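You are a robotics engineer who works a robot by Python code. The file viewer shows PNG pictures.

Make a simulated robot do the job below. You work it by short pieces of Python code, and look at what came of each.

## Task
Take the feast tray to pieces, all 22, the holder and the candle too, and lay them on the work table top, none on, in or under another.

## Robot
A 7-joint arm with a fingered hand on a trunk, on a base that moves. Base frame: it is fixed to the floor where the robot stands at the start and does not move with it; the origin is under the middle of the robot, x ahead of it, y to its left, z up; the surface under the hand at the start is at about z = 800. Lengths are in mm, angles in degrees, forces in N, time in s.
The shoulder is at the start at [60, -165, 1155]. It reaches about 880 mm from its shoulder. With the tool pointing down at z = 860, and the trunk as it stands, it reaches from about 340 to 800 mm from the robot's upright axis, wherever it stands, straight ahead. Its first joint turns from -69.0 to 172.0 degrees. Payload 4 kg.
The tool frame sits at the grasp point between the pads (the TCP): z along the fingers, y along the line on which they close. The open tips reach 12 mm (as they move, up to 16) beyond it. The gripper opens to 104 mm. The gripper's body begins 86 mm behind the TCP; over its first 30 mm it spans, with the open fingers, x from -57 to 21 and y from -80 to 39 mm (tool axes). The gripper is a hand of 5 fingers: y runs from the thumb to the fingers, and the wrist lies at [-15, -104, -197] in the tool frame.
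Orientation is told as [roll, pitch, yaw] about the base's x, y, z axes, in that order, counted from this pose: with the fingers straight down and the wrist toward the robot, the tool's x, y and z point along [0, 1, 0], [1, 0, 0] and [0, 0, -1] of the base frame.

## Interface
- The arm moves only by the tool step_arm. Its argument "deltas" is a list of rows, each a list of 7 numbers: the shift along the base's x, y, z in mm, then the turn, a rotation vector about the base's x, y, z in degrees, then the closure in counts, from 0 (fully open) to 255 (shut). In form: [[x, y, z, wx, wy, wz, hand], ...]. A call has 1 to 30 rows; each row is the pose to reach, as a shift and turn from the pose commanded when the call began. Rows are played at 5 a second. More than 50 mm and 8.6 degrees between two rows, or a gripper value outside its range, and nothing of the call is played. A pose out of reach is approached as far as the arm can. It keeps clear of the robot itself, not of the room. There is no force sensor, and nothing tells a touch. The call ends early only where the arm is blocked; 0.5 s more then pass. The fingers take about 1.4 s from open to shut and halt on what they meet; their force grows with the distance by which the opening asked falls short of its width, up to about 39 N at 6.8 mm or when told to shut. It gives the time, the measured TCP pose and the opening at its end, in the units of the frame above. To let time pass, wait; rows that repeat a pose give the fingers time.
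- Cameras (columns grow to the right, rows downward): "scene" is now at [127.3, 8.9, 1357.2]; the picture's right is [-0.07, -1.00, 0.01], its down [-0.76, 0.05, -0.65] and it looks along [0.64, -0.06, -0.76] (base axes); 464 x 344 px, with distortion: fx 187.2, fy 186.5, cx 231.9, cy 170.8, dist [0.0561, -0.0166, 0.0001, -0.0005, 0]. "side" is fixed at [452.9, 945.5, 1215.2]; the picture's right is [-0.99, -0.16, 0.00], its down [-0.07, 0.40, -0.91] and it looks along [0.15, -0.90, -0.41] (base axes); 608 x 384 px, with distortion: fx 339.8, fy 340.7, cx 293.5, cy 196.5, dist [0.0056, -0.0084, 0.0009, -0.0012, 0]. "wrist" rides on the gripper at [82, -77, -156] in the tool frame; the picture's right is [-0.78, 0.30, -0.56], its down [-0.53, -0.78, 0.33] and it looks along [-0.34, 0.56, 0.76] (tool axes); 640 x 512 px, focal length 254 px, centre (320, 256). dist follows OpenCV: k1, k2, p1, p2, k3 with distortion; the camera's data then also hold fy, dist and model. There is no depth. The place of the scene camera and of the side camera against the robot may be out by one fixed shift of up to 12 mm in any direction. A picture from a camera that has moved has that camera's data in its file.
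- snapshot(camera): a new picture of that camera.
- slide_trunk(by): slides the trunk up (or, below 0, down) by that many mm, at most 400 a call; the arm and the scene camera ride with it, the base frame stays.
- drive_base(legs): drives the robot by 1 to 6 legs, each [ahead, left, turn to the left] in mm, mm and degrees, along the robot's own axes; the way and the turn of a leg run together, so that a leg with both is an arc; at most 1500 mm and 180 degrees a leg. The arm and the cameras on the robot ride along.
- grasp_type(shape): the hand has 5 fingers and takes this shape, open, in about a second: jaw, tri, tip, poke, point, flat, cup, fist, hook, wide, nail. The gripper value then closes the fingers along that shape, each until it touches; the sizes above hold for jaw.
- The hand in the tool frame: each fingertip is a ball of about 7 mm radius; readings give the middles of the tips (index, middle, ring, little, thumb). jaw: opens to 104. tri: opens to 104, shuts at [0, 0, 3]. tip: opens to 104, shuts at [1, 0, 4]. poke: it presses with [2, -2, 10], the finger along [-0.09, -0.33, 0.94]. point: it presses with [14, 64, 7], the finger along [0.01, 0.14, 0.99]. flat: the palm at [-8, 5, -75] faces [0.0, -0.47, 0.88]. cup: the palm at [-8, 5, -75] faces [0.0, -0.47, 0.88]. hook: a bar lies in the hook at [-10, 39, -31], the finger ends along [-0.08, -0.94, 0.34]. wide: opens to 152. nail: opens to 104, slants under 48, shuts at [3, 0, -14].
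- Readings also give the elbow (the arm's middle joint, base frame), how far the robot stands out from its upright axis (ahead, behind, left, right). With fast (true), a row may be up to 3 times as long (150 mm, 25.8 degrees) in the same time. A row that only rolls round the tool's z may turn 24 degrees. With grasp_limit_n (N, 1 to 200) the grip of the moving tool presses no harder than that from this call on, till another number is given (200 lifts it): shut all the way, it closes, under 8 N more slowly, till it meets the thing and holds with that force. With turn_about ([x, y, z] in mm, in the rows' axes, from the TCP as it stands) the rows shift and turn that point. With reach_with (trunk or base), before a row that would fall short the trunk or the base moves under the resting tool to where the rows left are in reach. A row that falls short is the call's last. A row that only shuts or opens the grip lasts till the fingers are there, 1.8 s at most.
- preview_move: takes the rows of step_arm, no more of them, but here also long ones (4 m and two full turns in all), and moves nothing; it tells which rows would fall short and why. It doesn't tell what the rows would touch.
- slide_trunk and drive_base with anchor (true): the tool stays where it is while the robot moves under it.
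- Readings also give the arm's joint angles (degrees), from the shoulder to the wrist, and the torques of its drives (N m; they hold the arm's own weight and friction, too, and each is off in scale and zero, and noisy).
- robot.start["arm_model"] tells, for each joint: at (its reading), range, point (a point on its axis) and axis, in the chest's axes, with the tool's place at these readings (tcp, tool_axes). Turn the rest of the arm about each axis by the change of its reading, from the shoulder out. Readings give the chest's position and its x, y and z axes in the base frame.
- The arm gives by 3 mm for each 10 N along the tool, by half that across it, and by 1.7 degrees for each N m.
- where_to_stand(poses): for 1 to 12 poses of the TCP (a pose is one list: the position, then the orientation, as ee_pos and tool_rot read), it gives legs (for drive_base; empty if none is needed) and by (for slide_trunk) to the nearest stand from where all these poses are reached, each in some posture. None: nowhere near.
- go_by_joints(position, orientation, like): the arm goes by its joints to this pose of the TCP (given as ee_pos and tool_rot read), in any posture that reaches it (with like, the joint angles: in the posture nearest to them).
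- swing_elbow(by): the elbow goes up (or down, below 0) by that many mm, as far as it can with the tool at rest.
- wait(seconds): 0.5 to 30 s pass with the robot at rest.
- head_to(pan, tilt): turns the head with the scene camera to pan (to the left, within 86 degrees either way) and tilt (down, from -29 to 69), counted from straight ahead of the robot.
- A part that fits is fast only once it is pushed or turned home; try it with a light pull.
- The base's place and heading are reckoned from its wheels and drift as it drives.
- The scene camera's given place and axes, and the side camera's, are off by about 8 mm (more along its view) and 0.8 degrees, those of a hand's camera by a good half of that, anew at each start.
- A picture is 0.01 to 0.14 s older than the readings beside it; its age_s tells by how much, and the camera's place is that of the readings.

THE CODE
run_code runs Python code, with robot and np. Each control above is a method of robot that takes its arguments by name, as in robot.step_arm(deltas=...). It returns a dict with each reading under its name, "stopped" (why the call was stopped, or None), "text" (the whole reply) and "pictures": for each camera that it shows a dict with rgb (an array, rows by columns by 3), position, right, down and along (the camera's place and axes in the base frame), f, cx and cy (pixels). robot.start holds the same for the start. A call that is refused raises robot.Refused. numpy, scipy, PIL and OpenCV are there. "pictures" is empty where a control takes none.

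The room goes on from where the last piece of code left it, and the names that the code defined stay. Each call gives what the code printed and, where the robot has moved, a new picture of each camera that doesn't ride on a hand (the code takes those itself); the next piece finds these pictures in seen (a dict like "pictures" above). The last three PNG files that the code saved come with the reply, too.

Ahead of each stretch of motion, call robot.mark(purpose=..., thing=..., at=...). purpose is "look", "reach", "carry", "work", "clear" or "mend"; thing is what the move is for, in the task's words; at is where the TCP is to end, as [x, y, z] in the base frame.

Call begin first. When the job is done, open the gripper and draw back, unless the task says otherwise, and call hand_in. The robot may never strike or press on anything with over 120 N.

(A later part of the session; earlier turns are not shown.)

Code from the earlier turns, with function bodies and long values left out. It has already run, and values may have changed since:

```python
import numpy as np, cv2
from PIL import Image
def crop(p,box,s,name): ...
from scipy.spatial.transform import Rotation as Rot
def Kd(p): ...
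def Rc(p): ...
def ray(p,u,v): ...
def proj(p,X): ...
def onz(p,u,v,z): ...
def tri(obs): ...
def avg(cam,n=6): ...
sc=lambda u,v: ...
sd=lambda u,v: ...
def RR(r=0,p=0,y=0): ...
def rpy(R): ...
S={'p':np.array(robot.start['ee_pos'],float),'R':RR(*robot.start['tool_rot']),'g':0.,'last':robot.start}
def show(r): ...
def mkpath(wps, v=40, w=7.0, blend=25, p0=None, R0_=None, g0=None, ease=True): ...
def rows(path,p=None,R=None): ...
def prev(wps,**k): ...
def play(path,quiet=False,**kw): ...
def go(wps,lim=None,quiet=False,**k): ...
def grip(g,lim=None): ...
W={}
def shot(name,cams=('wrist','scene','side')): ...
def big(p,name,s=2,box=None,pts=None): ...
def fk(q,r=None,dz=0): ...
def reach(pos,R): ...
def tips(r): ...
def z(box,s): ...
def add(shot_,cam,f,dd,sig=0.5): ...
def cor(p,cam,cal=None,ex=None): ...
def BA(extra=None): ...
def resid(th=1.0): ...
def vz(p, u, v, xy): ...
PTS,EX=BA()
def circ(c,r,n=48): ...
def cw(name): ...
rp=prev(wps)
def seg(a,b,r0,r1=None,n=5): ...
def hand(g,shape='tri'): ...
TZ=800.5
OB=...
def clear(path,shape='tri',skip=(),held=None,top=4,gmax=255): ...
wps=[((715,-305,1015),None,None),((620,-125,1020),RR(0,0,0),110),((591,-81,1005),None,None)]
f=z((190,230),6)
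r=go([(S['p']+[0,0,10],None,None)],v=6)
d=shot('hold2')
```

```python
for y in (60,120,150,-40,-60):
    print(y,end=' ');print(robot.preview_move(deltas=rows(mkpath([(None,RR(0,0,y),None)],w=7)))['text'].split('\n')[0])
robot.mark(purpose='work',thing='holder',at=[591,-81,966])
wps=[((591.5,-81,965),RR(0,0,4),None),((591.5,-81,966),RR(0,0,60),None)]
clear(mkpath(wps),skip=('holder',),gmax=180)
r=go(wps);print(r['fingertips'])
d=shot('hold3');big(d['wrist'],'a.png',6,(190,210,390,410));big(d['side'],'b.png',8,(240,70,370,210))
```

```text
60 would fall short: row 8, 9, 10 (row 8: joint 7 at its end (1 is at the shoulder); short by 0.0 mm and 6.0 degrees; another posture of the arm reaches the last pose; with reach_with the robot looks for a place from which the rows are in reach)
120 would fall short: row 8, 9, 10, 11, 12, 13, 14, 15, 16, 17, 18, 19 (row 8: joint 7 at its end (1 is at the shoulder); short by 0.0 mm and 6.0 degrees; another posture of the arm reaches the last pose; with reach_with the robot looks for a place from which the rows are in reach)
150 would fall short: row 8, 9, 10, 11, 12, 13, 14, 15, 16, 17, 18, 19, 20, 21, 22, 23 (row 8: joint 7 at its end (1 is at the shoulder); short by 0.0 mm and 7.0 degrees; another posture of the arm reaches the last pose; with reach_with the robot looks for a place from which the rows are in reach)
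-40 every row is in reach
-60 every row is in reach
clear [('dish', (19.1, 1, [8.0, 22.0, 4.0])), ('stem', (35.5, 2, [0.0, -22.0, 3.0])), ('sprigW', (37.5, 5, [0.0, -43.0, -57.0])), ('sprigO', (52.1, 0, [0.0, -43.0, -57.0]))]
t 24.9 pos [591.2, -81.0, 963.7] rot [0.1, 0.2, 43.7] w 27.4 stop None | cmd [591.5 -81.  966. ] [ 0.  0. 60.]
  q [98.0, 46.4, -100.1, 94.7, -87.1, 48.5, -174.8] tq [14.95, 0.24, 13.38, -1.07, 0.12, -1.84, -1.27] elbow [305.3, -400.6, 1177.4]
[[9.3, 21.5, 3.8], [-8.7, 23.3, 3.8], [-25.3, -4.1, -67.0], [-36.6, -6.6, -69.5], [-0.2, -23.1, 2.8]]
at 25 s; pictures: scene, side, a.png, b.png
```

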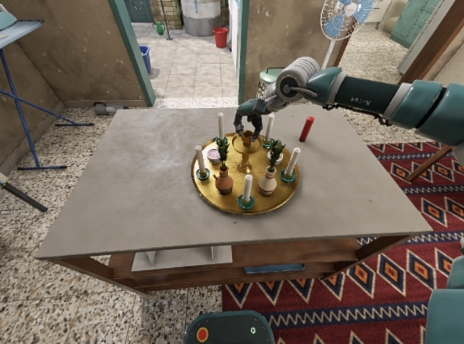

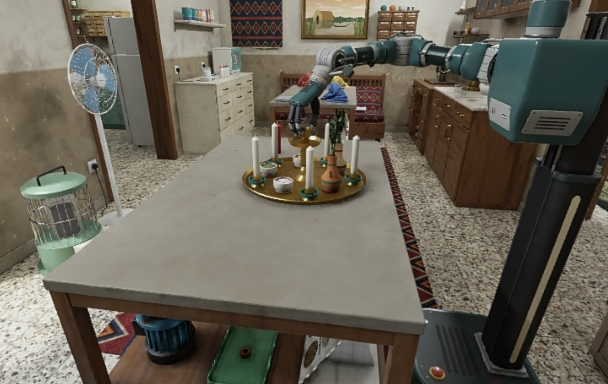

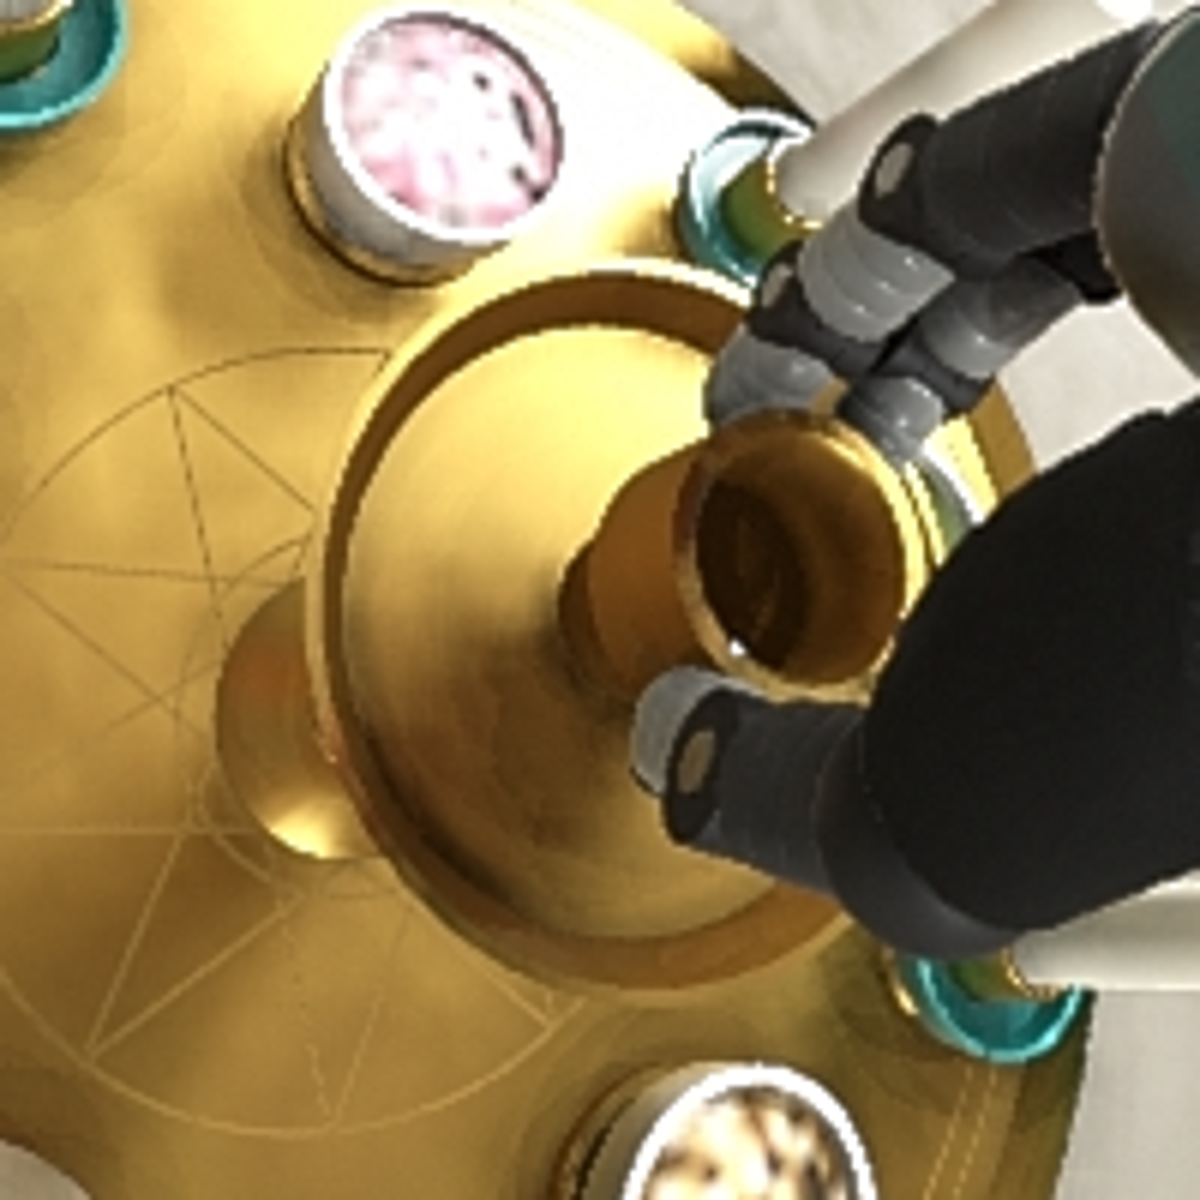

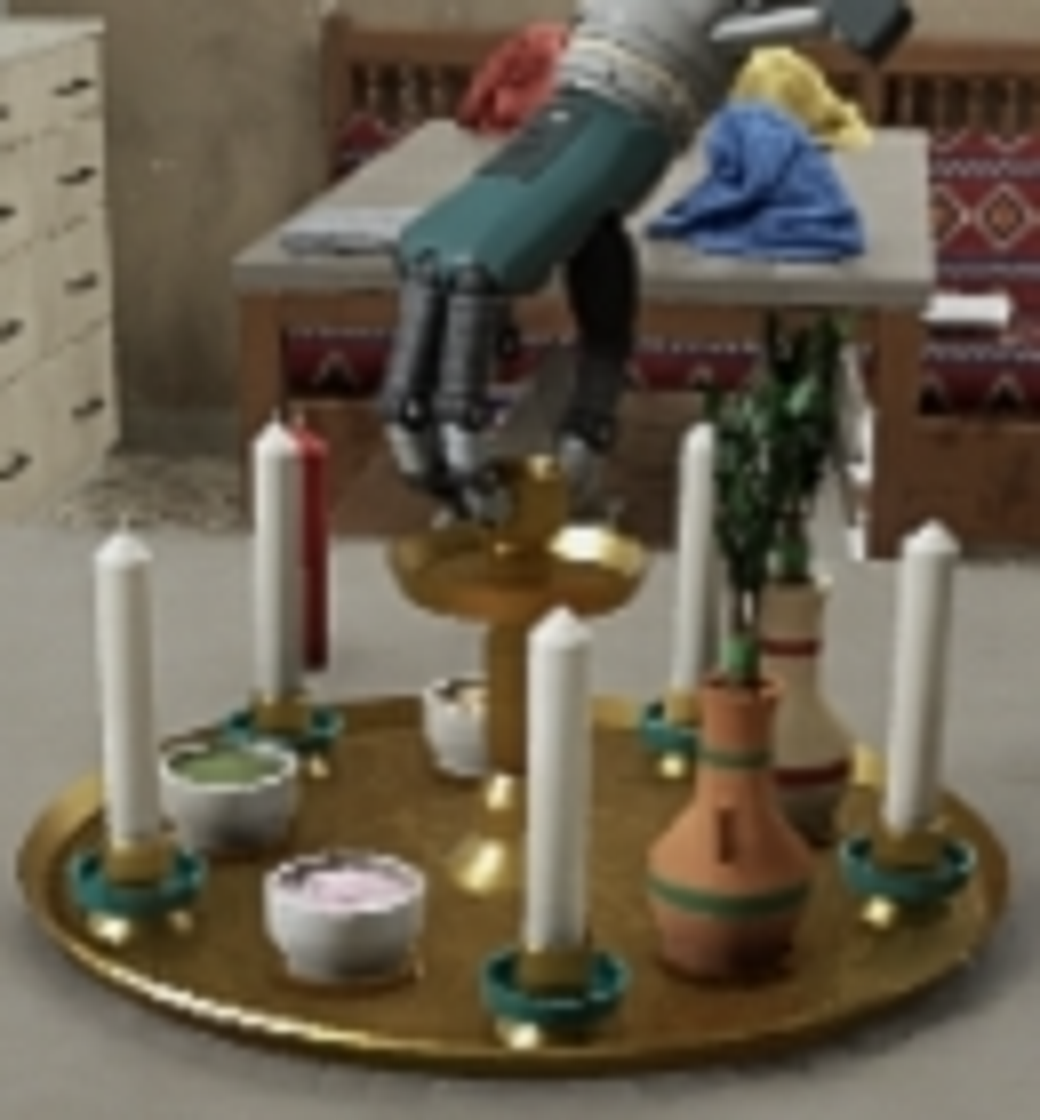

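```python
print(S['last']['text'])
def cmdpose():
    # the pose now commanded, from the previewed fingertips
    r=robot.preview_move(deltas=[[0,0,0,0,0,0,int(S['g'])]])
    T=np.array(r['fingertips at the last pose, as now bent (base frame)']);t=np.array(S['last']['fingertips'])
    R,_=Rot.align_vectors(T-T.mean(0),t-t.mean(0));R=R.as_matrix()
    return T.mean(0)-R@t.mean(0),rpy(R)
print(cmdpose())
S['R']=RR(0,0,43.7)
for y in (-80,-100,-120,-140):
    print(y,end=' ');print(robot.preview_move(deltas=rows(mkpath([(None,RR(0,0,y),None)],w=7.5)))['text'].split('\n')[0])
```

```text
t: 24.9
ee_pos: [591.2, -81.0, 963.7]
tool_rot: [0.1, 0.2, 43.7]
width: 27.4
shape: tri
fingertips: [[9.3, 21.5, 3.8], [-8.7, 23.3, 3.8], [-25.3, -4.1, -67.0], [-36.6, -6.6, -69.5], [-0.2, -23.1, 2.8]]
joint angles: [98.0, 46.4, -100.1, 94.7, -87.1, 48.5, -174.8]
joint torques: [14.95, 0.24, 13.38, -1.07, 0.12, -1.84, -1.27]
elbow: [305.3, -400.6, 1177.4]
out of reach, approached as far as the arm can: row 8 (row 8: joint 7 at its end (1 is at the shoulder); short by 0.0 mm and 6.0 degrees)
joints allow a turn about the tool's z of: [350.0, 0.0]
trunk travel left (down, up): [-641.0, 269.0]
robot x, y, heading: [-3.3, 1.6, 0.2]
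stands out: [651.0, 242.0, 242.0, 460.0]
chest position: [-9.1, 9.0, 1148.5]
chest axes: [[1.0, 0.0001, 0.0079], [0.0, 1.0, -0.009], [-0.0079, 0.009, 0.9999]]
head pan, tilt: [-4.2, 50.4]
(array([591.3, -82.4, 965.8]), array([ 0.1,  0.6, 43.9]))
-80 every row is in reach
-100 every row is in reach
-120 every row is in reach
-140 would fall short: row 1, 2, 3, 4, 5, 6, 7, 8, 9, 10, 11, 12, 13, 14, 15, 16, 17, 18, 19, 20, 21, 22, 23, 24, 25 (row 1: joint 7 at its end (1 is at the shoulder); short by 0.0 mm and 3.0 degrees; another posture of the arm reaches the last pose; with reach_with the robot looks for a place from which the rows are in reach)
at 25 s; pictures: scene, side
```

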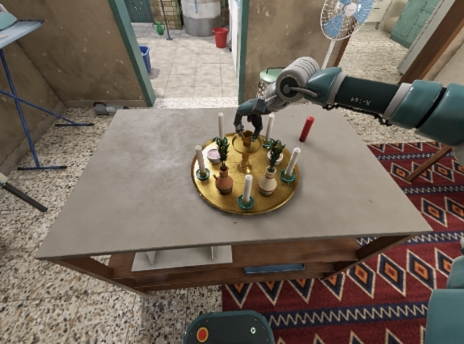

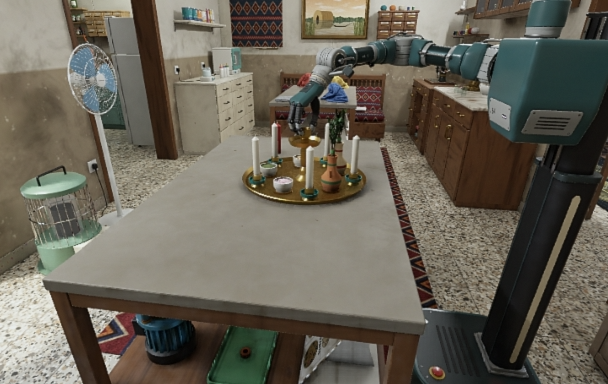

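```python
S['p']=np.array([591.5,-81,966.]);S['R']=RR(0,0,43.8)
def ok(path):
    pp=path if len(path)<=30 else [path[i] for i in np.linspace(0,len(path)-1,30).round().astype(int)]
    t=robot.preview_move(deltas=rows(pp))['text'].split('\n')[0]
    if not t.startswith('every'): raise RuntimeError(t)
    return path
def rollpath(y0,y1,step,p=None,g=None):
    p=S['p'] if p is None else p;g=S['g'] if g is None else g
    n=int(np.ceil(abs(y1-y0)/step))+1
    w=np.r_[.5,np.ones(n-2),.5];s=np.cumsum(w)/w.sum()
    return [(np.array(p,float),RR(0,0,y0+(y1-y0)*a),g) for a in s]
C0=np.array([591.3,-81,959.])
play([(C0+[0,0,2],S['R'],255)],quiet=True) if False else None
r=play([(C0+[0,0,2],S['R'],150),(C0,S['R'],125)],quiet=True)
path=ok(rollpath(43.8,-110,14));clear(path,skip=('holder',))
r=play(path);d=shot('hold4')
r=grip(255,lim=14);shot('hold5')
path=ok([(C0+[0,0,3.5],S['R'],255)]+rollpath(-110,36,11,p=C0+[0,0,3.5]))
r=play(path);print(r['fingertips'])
d=shot('hold6');big(d['wrist'],'a.png',6,(190,210,390,410));big(d['side'],'b.png',8,(240,70,370,210));big(W['hold5']['wrist'],'c.png',6,(190,210,390,410))
```

```text
clear [('dish', (13.0, 0, [8.0, 34.0, 4.0])), ('sprigO', (31.1, 6, [0.0, -49.0, -57.0])), ('sprigW', (31.8, 1, [0.0, -49.0, -57.0])), ('stem', (34.3, 3, [0.0, -34.0, 3.0]))]
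t 28.9 pos [591.2, -81.5, 959.4] rot [0.0, -0.2, -109.8] w 54.0 stop None | cmd [591.3 -81.  959. ] [   0.    0. -110.]
  q [103.2, 9.4, -115.3, 61.0, -81.6, 110.8, -25.4] tq [13.61, 0.67, 5.57, -2.14, -0.11, 0.55, 0.08] elbow [390.4, -200.5, 1212.5]
t 30.5 pos [591.4, -81.7, 959.2] rot [0.1, -0.2, -109.9] w 31.1 stop None | cmd [591.3 -81.  959. ] [   0.    0. -110.]
  q [103.2, 9.4, -115.3, 60.9, -81.6, 110.8, -25.3] tq [13.64, 0.3, 5.21, -2.23, -0.25, 0.54, 0.07] elbow [390.4, -200.5, 1212.5]
  tips [[9.1, 23.0, 4.2], [-9.1, 22.6, 2.1], [-24.6, -6.8, -56.9], [-36.0, -8.7, -64.2], [1.0, -22.8, 2.9]]
t 34.4 pos [591.6, -82.0, 961.4] rot [-0.3, -0.3, 36.3] w 27.8 stop None | cmd [591.3 -81.  962.5] [ 0.  0. 36.]
  q [109.1, 43.9, -116.0, 97.5, -89.0, 40.3, -161.1] tq [13.34, -3.89, 11.37, -0.2, 0.43, -1.93, 0.2] elbow [305.4, -390.5, 1222.3]
[[9.2, 21.2, 3.8], [-9.8, 20.6, 4.0], [-25.3, -4.3, -65.7], [-37.1, -5.0, -69.8], [-1.0, -23.5, 2.3]]
at 34 s; pictures: scene, side, a.png, b.png, c.png
```

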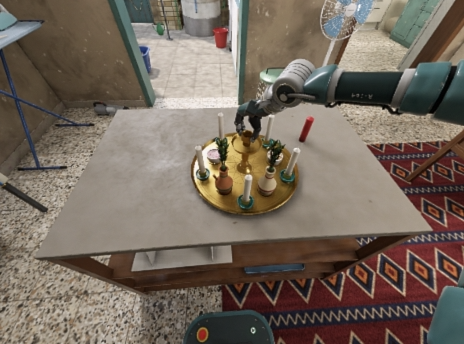

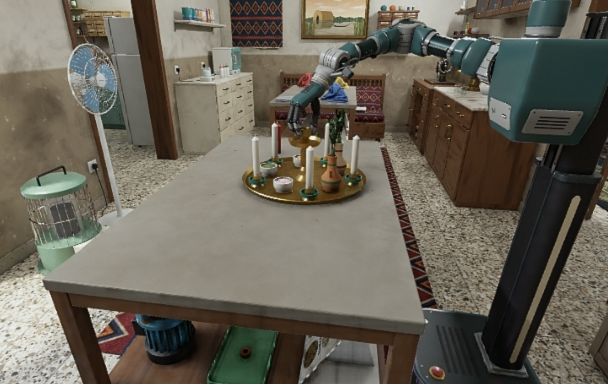

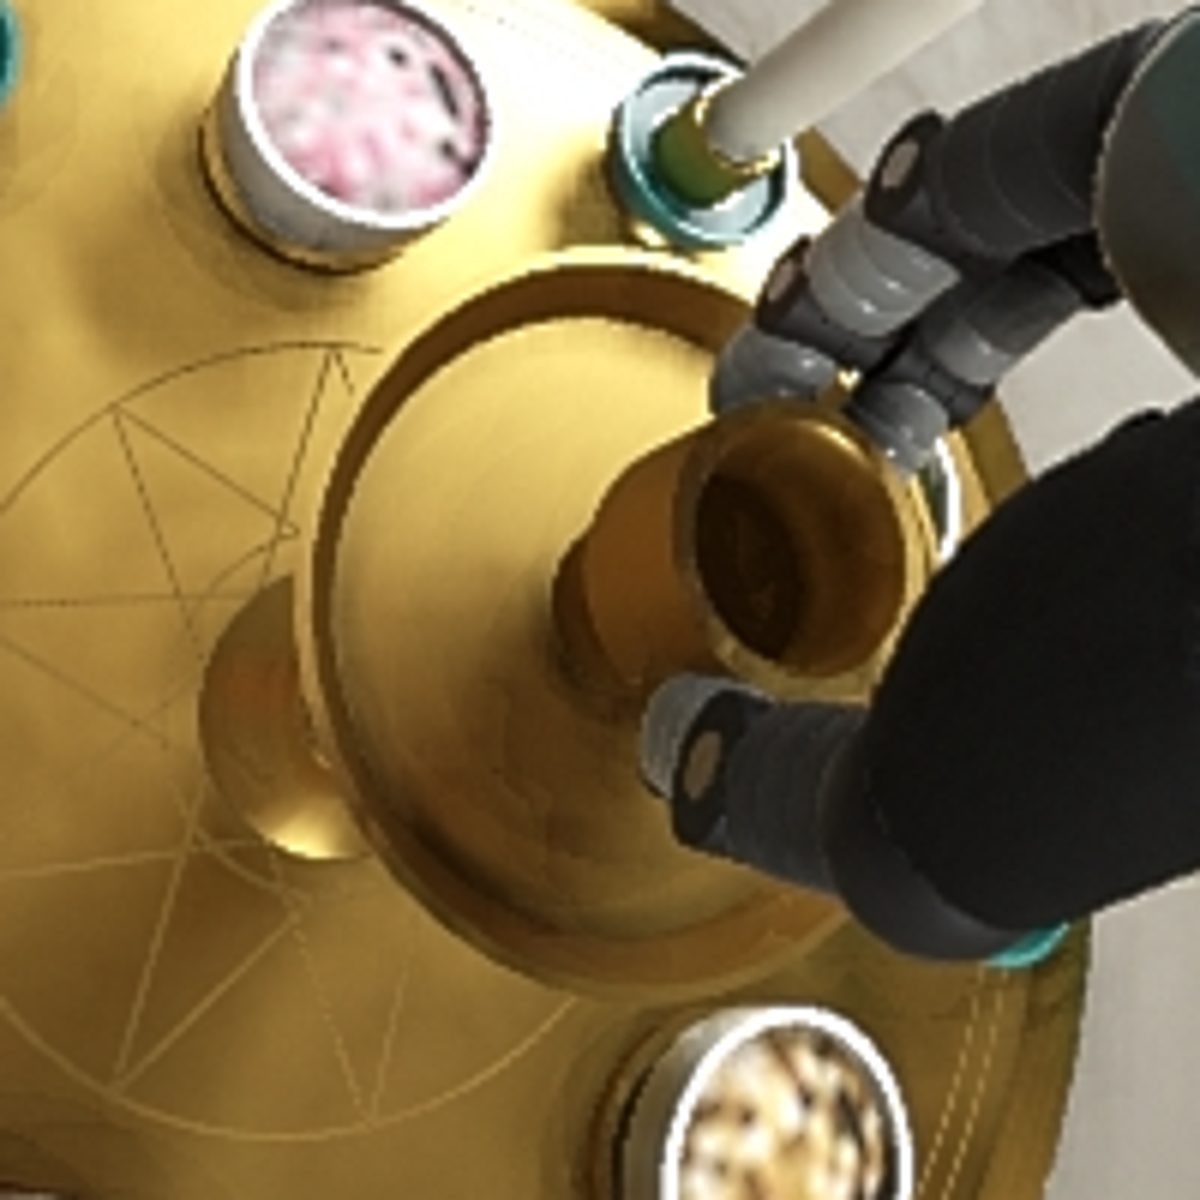

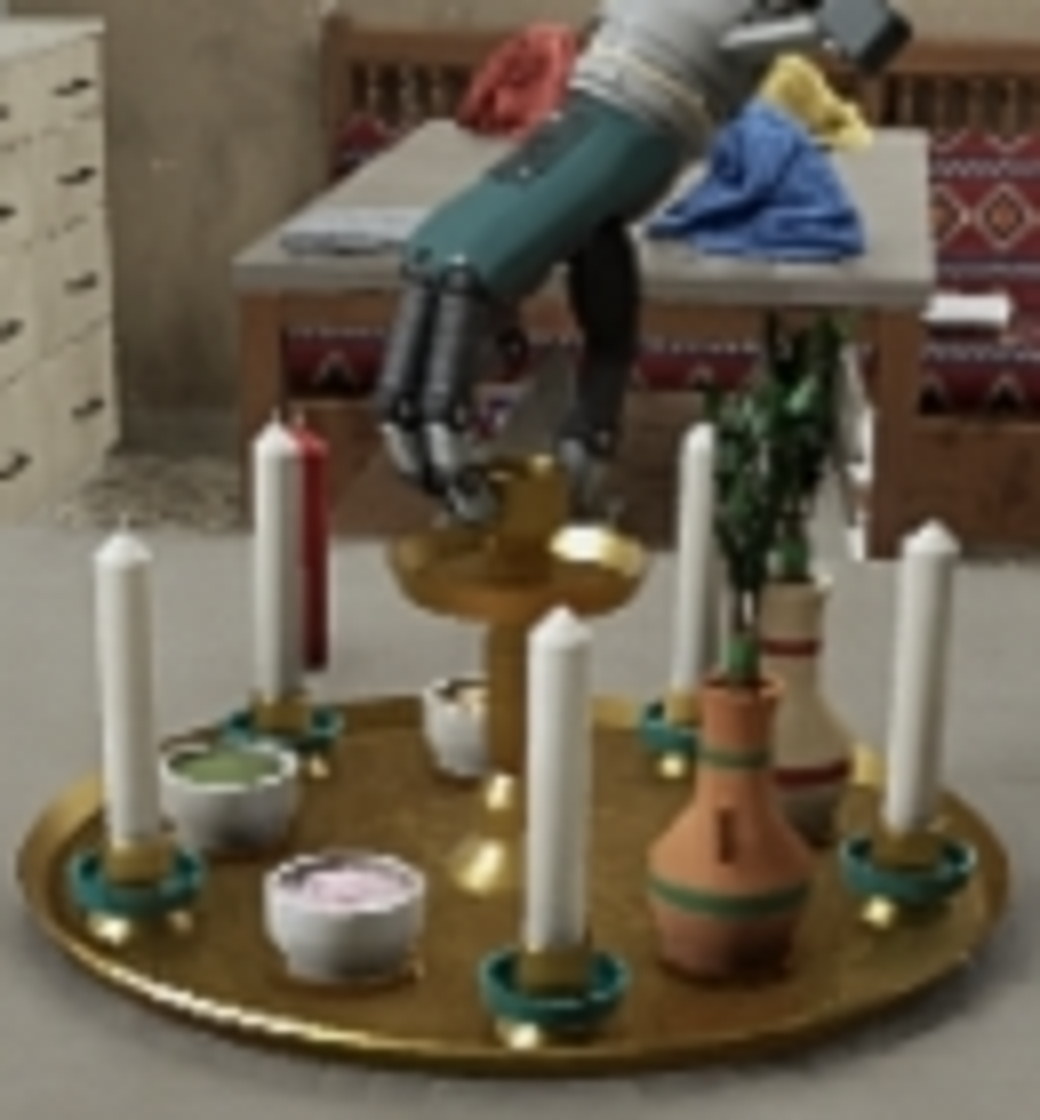

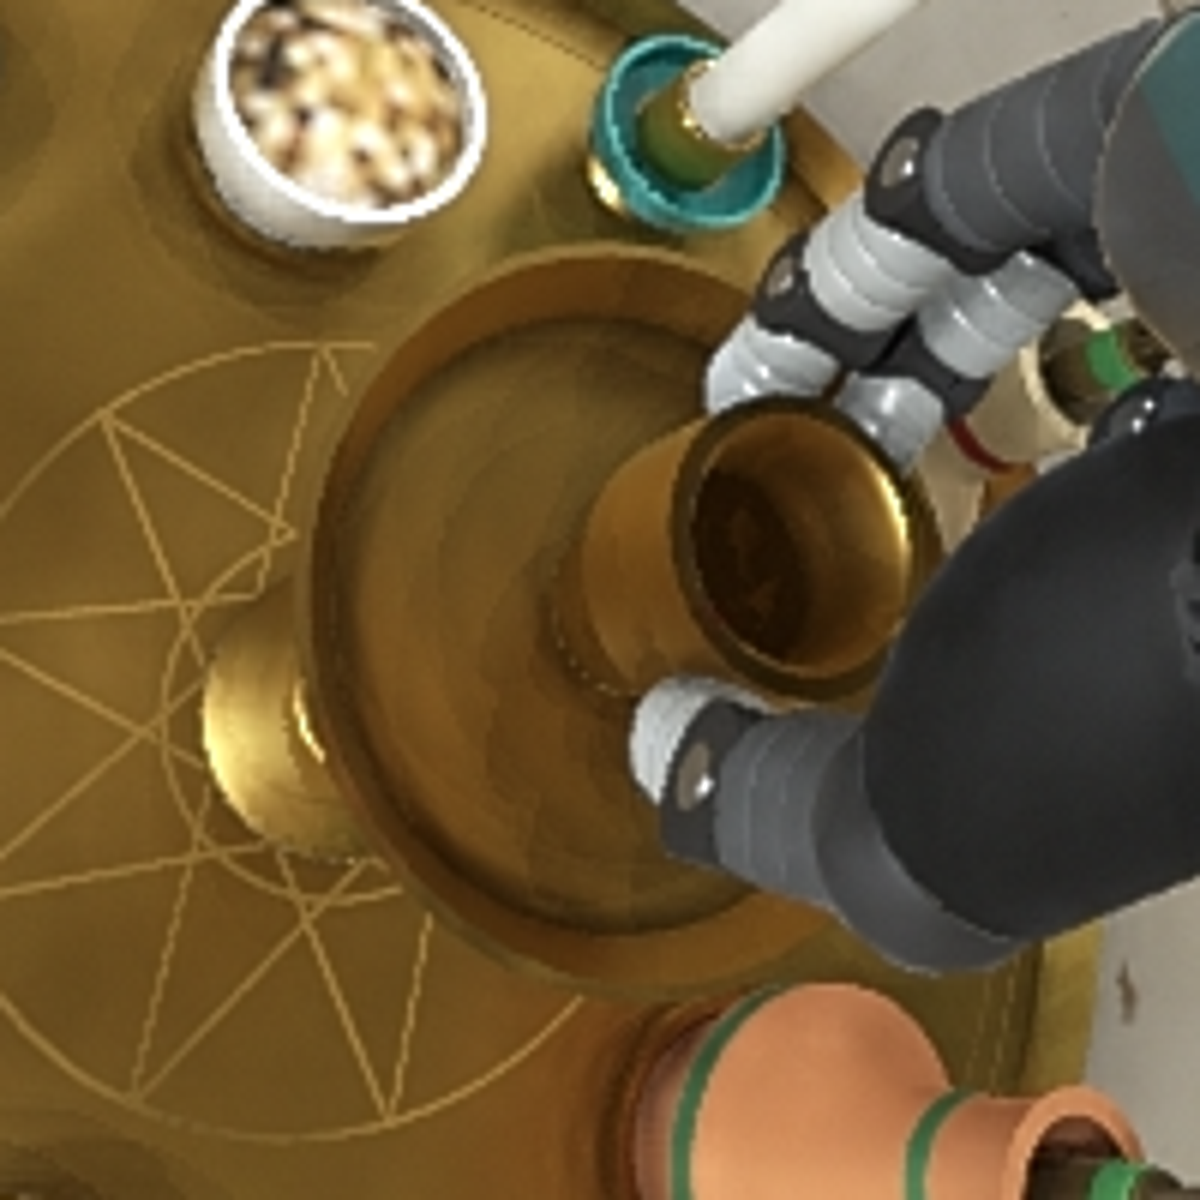

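```python
names=['red2','hold0','hold1','hold3','hold4','hold5','hold6']
ims=[big(W[n]['side'],None,12,(292,120,318,150)) for n in names]
im=Image.new('RGB',(312*4,360*2))
for i,a in enumerate(ims): im.paste(a,(312*(i%4),360*(i//4)))
im.save('a.png')
for n in names:
    g=W[n]['side']['rgb'].astype(float).mean(2)
    print(n,g[124:143,305:309].mean(1).round().astype(int))
big(W['hold4']['wrist'],'b.png',2);big(W['hold6']['wrist'],'c.png',2)
```

```text
red2 [ 67  68  72 130 128  93  61  61  62  62  62  62  58  52  54  46  49  51  49]
hold0 [ 66  68  70 122 106  72  61  62  62  62  62  63  58  53  55  45  49  52  48]
hold1 [64 67 69 87 56 43 61 59 59 59 59 58 54 44 43 40 44 47 43]
hold3 [ 64  67  68 116  98  75  51  52  54  54  54  55  53  52  52  39  43  44  40]
hold4 [ 64  61 109 141 122  84  51  50  54  54  56  56  52  48  51  42  46  49  46]
hold5 [ 49  56  66 135 127  83  47  49  51  52  54  56  53  51  58  48  50  53  51]
hold6 [ 62  65  69 107  78  57  55  57  57  57  58  58  54  50  47  39  40  42  39]
at 34 s; pictures: a.png, b.png, c.png
```

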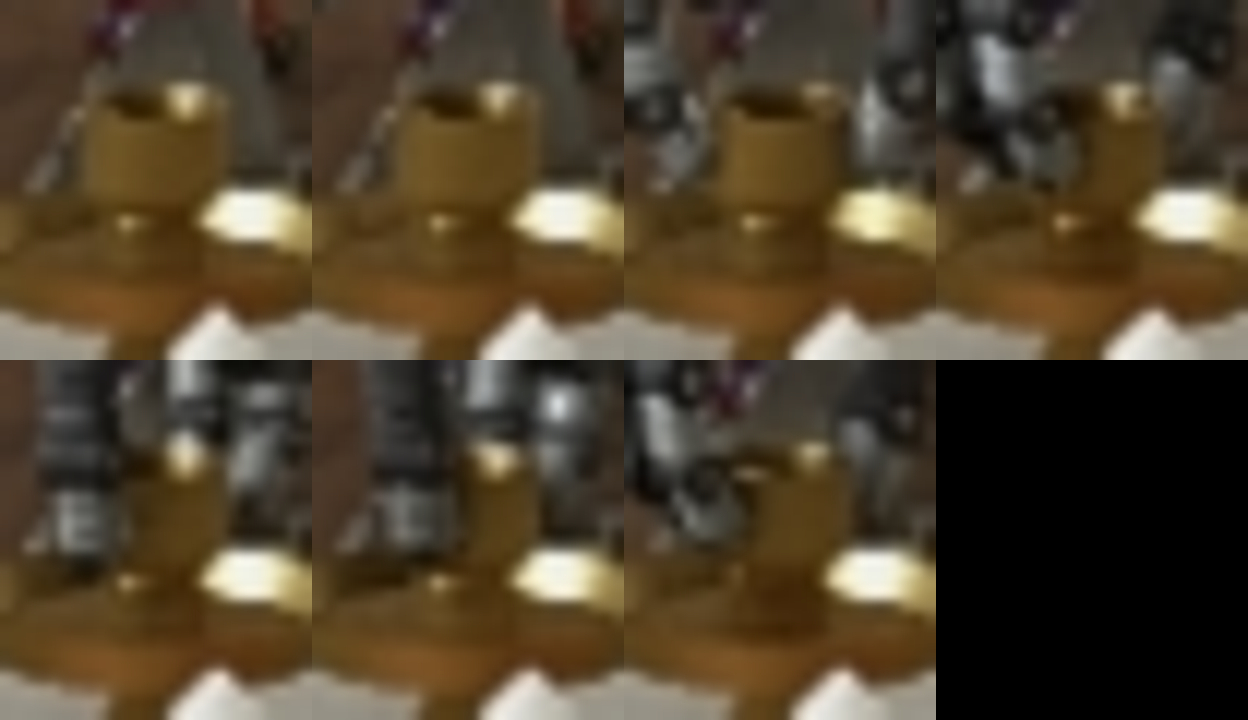

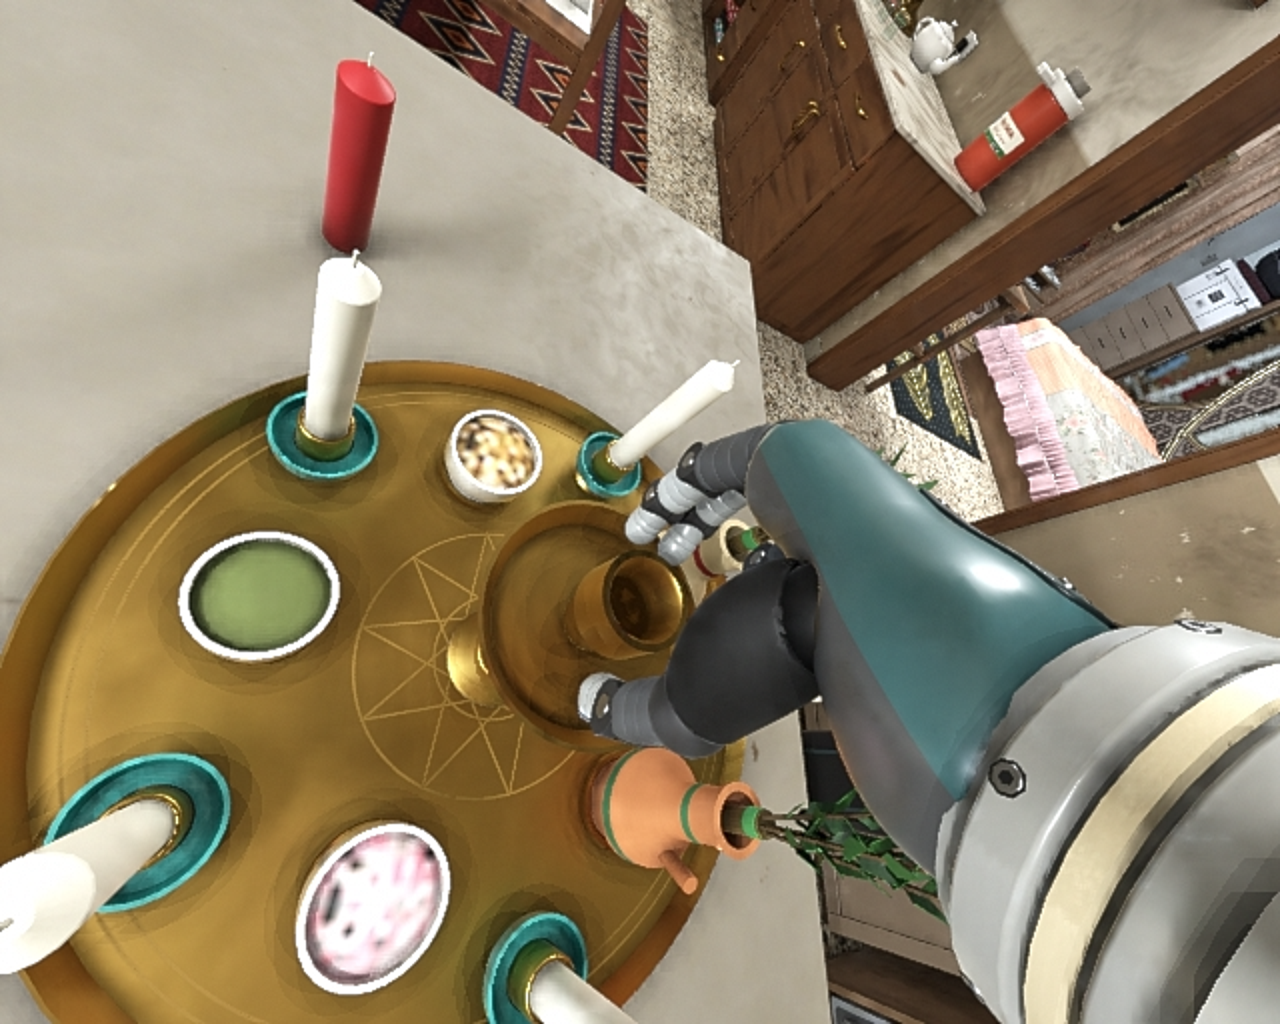

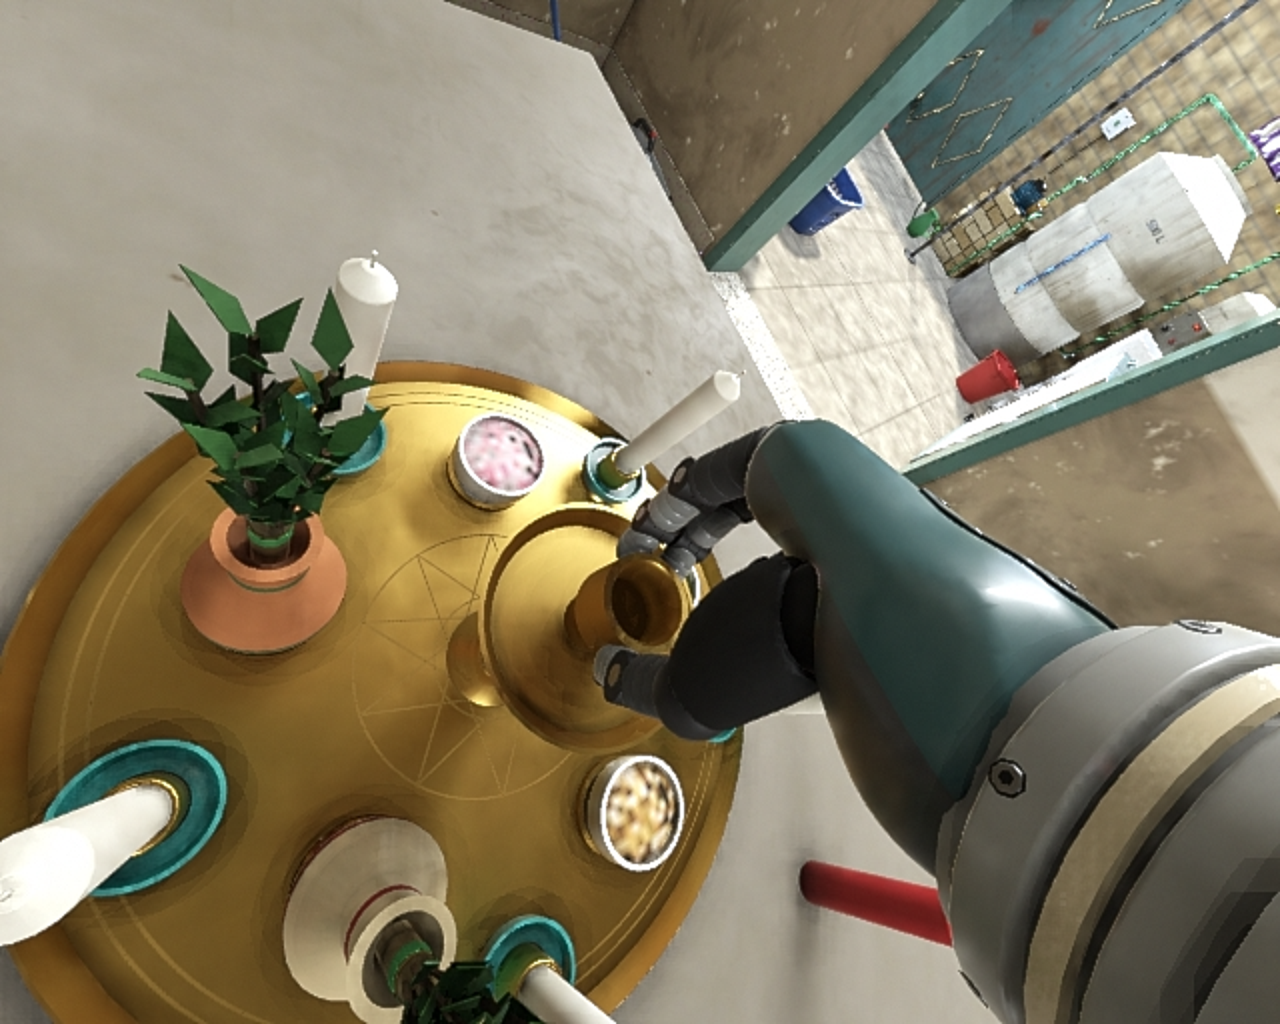

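```python
r=play([(C0+[0,0,6],S['R'],255),(C0+[0,0,8],S['R'],255)])
d=shot('hold7');big(d['wrist'],'a.png',6,(190,210,390,410));big(d['side'],'b.png',12,(280,105,330,160))
```

```text
t 35.1 pos [593.3, -83.0, 961.6] rot [-0.4, 0.0, 36.4] w 27.0 stop None | cmd [591.3 -81.  967. ] [ 0.  0. 36.]
  q [109.3, 44.0, -115.9, 97.7, -88.9, 40.6, -161.1] tq [15.04, -2.85, 14.1, -0.34, 0.73, -2.11, 0.22] elbow [305.9, -388.0, 1224.4]
at 35 s; pictures: scene, side, a.png, b.png
```

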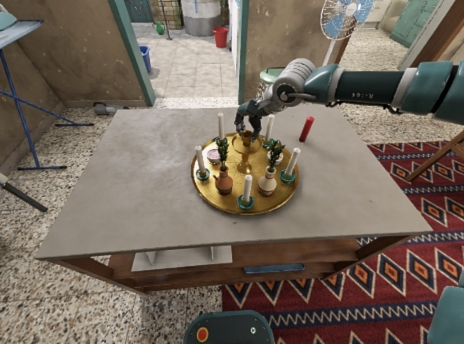

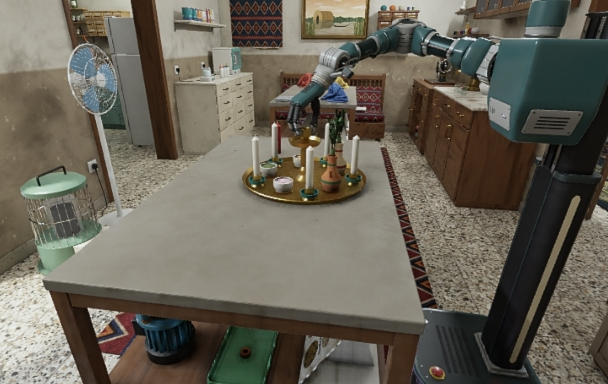

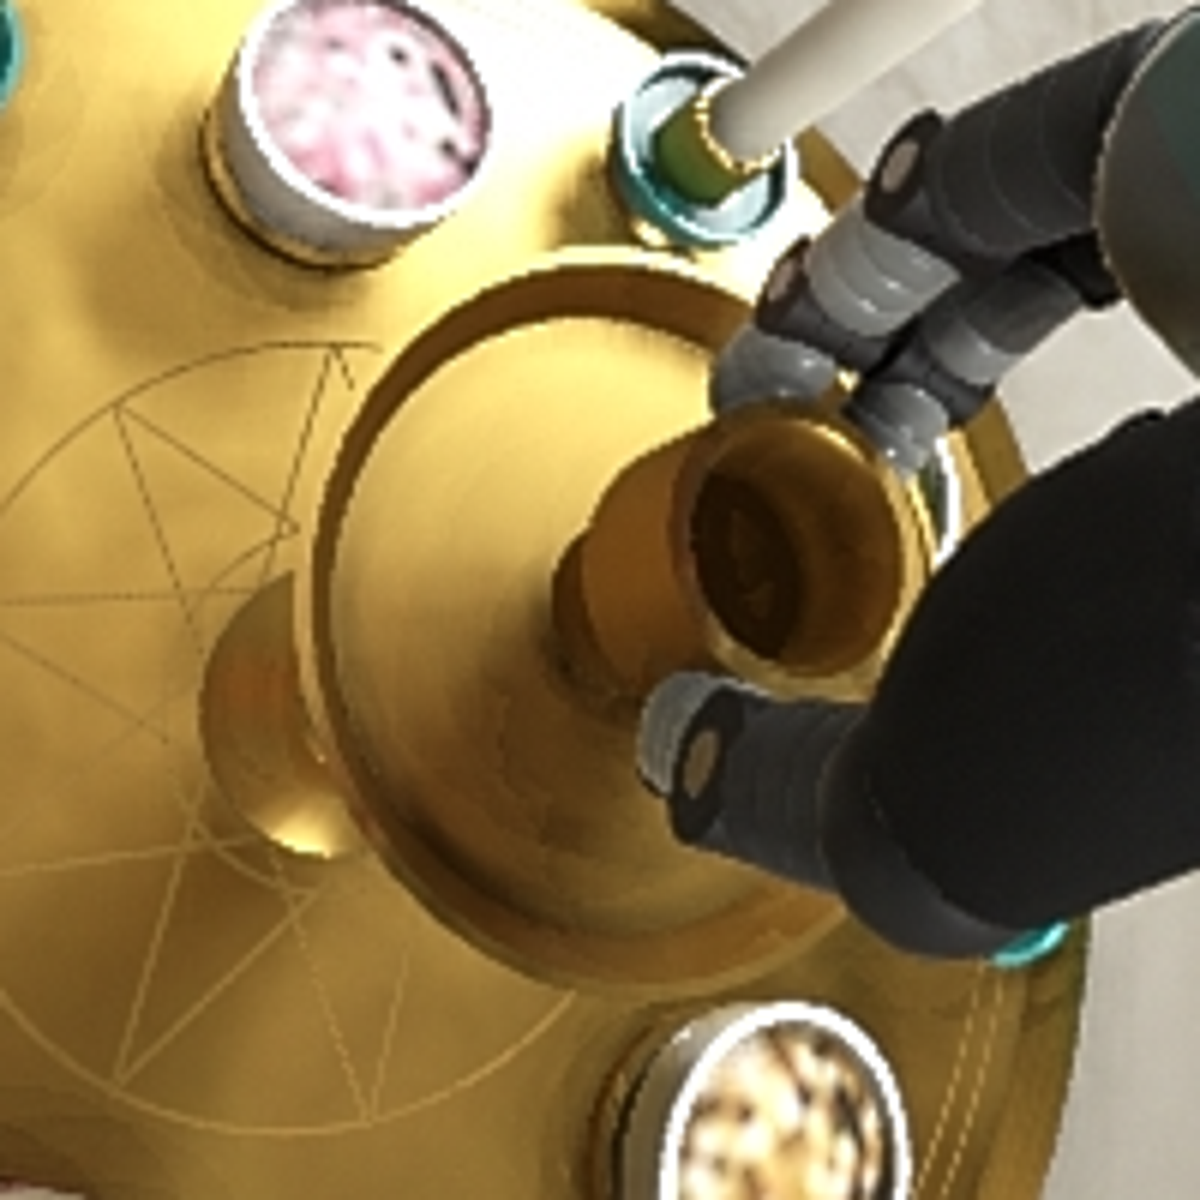

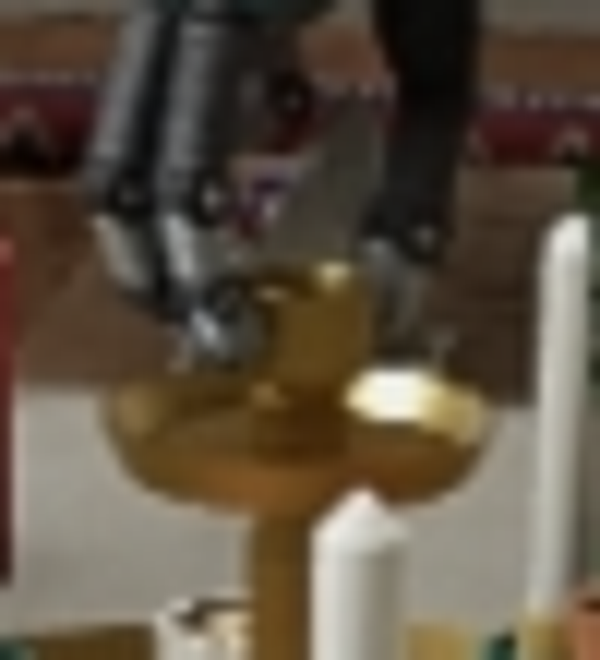

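```python
def stroke(c,y0=-115,y1=38,lift=6,gopen=125,lim=14,tag='s',skip=('holder',)):
    c=np.array(c,float);ycur=rpy(S['R'])[2]
    play([(c+[0,0,1],S['R'],S['g']),(c,S['R'],gopen)],quiet=True)
    path=ok(rollpath(ycur,y0,15));assert clear(path,skip=skip,top=2)>5
    play(path,quiet=True)
    r0=play([(c,S['R'],255)],quiet=True,grasp_limit_n=lim)
    path=rollpath(y0,y1,12,p=c+[0,0,lift]);path=ok([(c+[0,0,lift],S['R'],255)]+path)
    r=play(path);print('grip z',r0['ee_pos'][2],'w',r0['width'],'end z',r['ee_pos'][2],'short',S['p'][2]-r['ee_pos'][2])
    return r
r=stroke(C0+[0,0,1.5])
d=shot('hold8');big(d['wrist'],'a.png',6,(190,210,390,410));big(d['side'],'b.png',12,(280,105,330,160))
```

```text
clear [('dish', (14.5, 0, [8.0, 34.0, 4.0])), ('sprigO', (31.1, 6, [0.0, -49.0, -57.0]))]
t 45.4 pos [593.1, -81.0, 963.0] rot [0.0, 0.0, 37.9] w 26.9 stop None | cmd [591.3 -81.  966.5] [ 0.  0. 38.]
  q [108.4, 44.1, -114.8, 96.7, -86.9, 40.9, -164.6] tq [14.83, -2.82, 14.6, -0.78, 0.65, -2.49, 0.15] elbow [308.5, -387.5, 1218.4]
grip z 959.8 w 29.1 end z 963.0 short 3.5
at 45 s; pictures: scene, side, a.png, b.png
```

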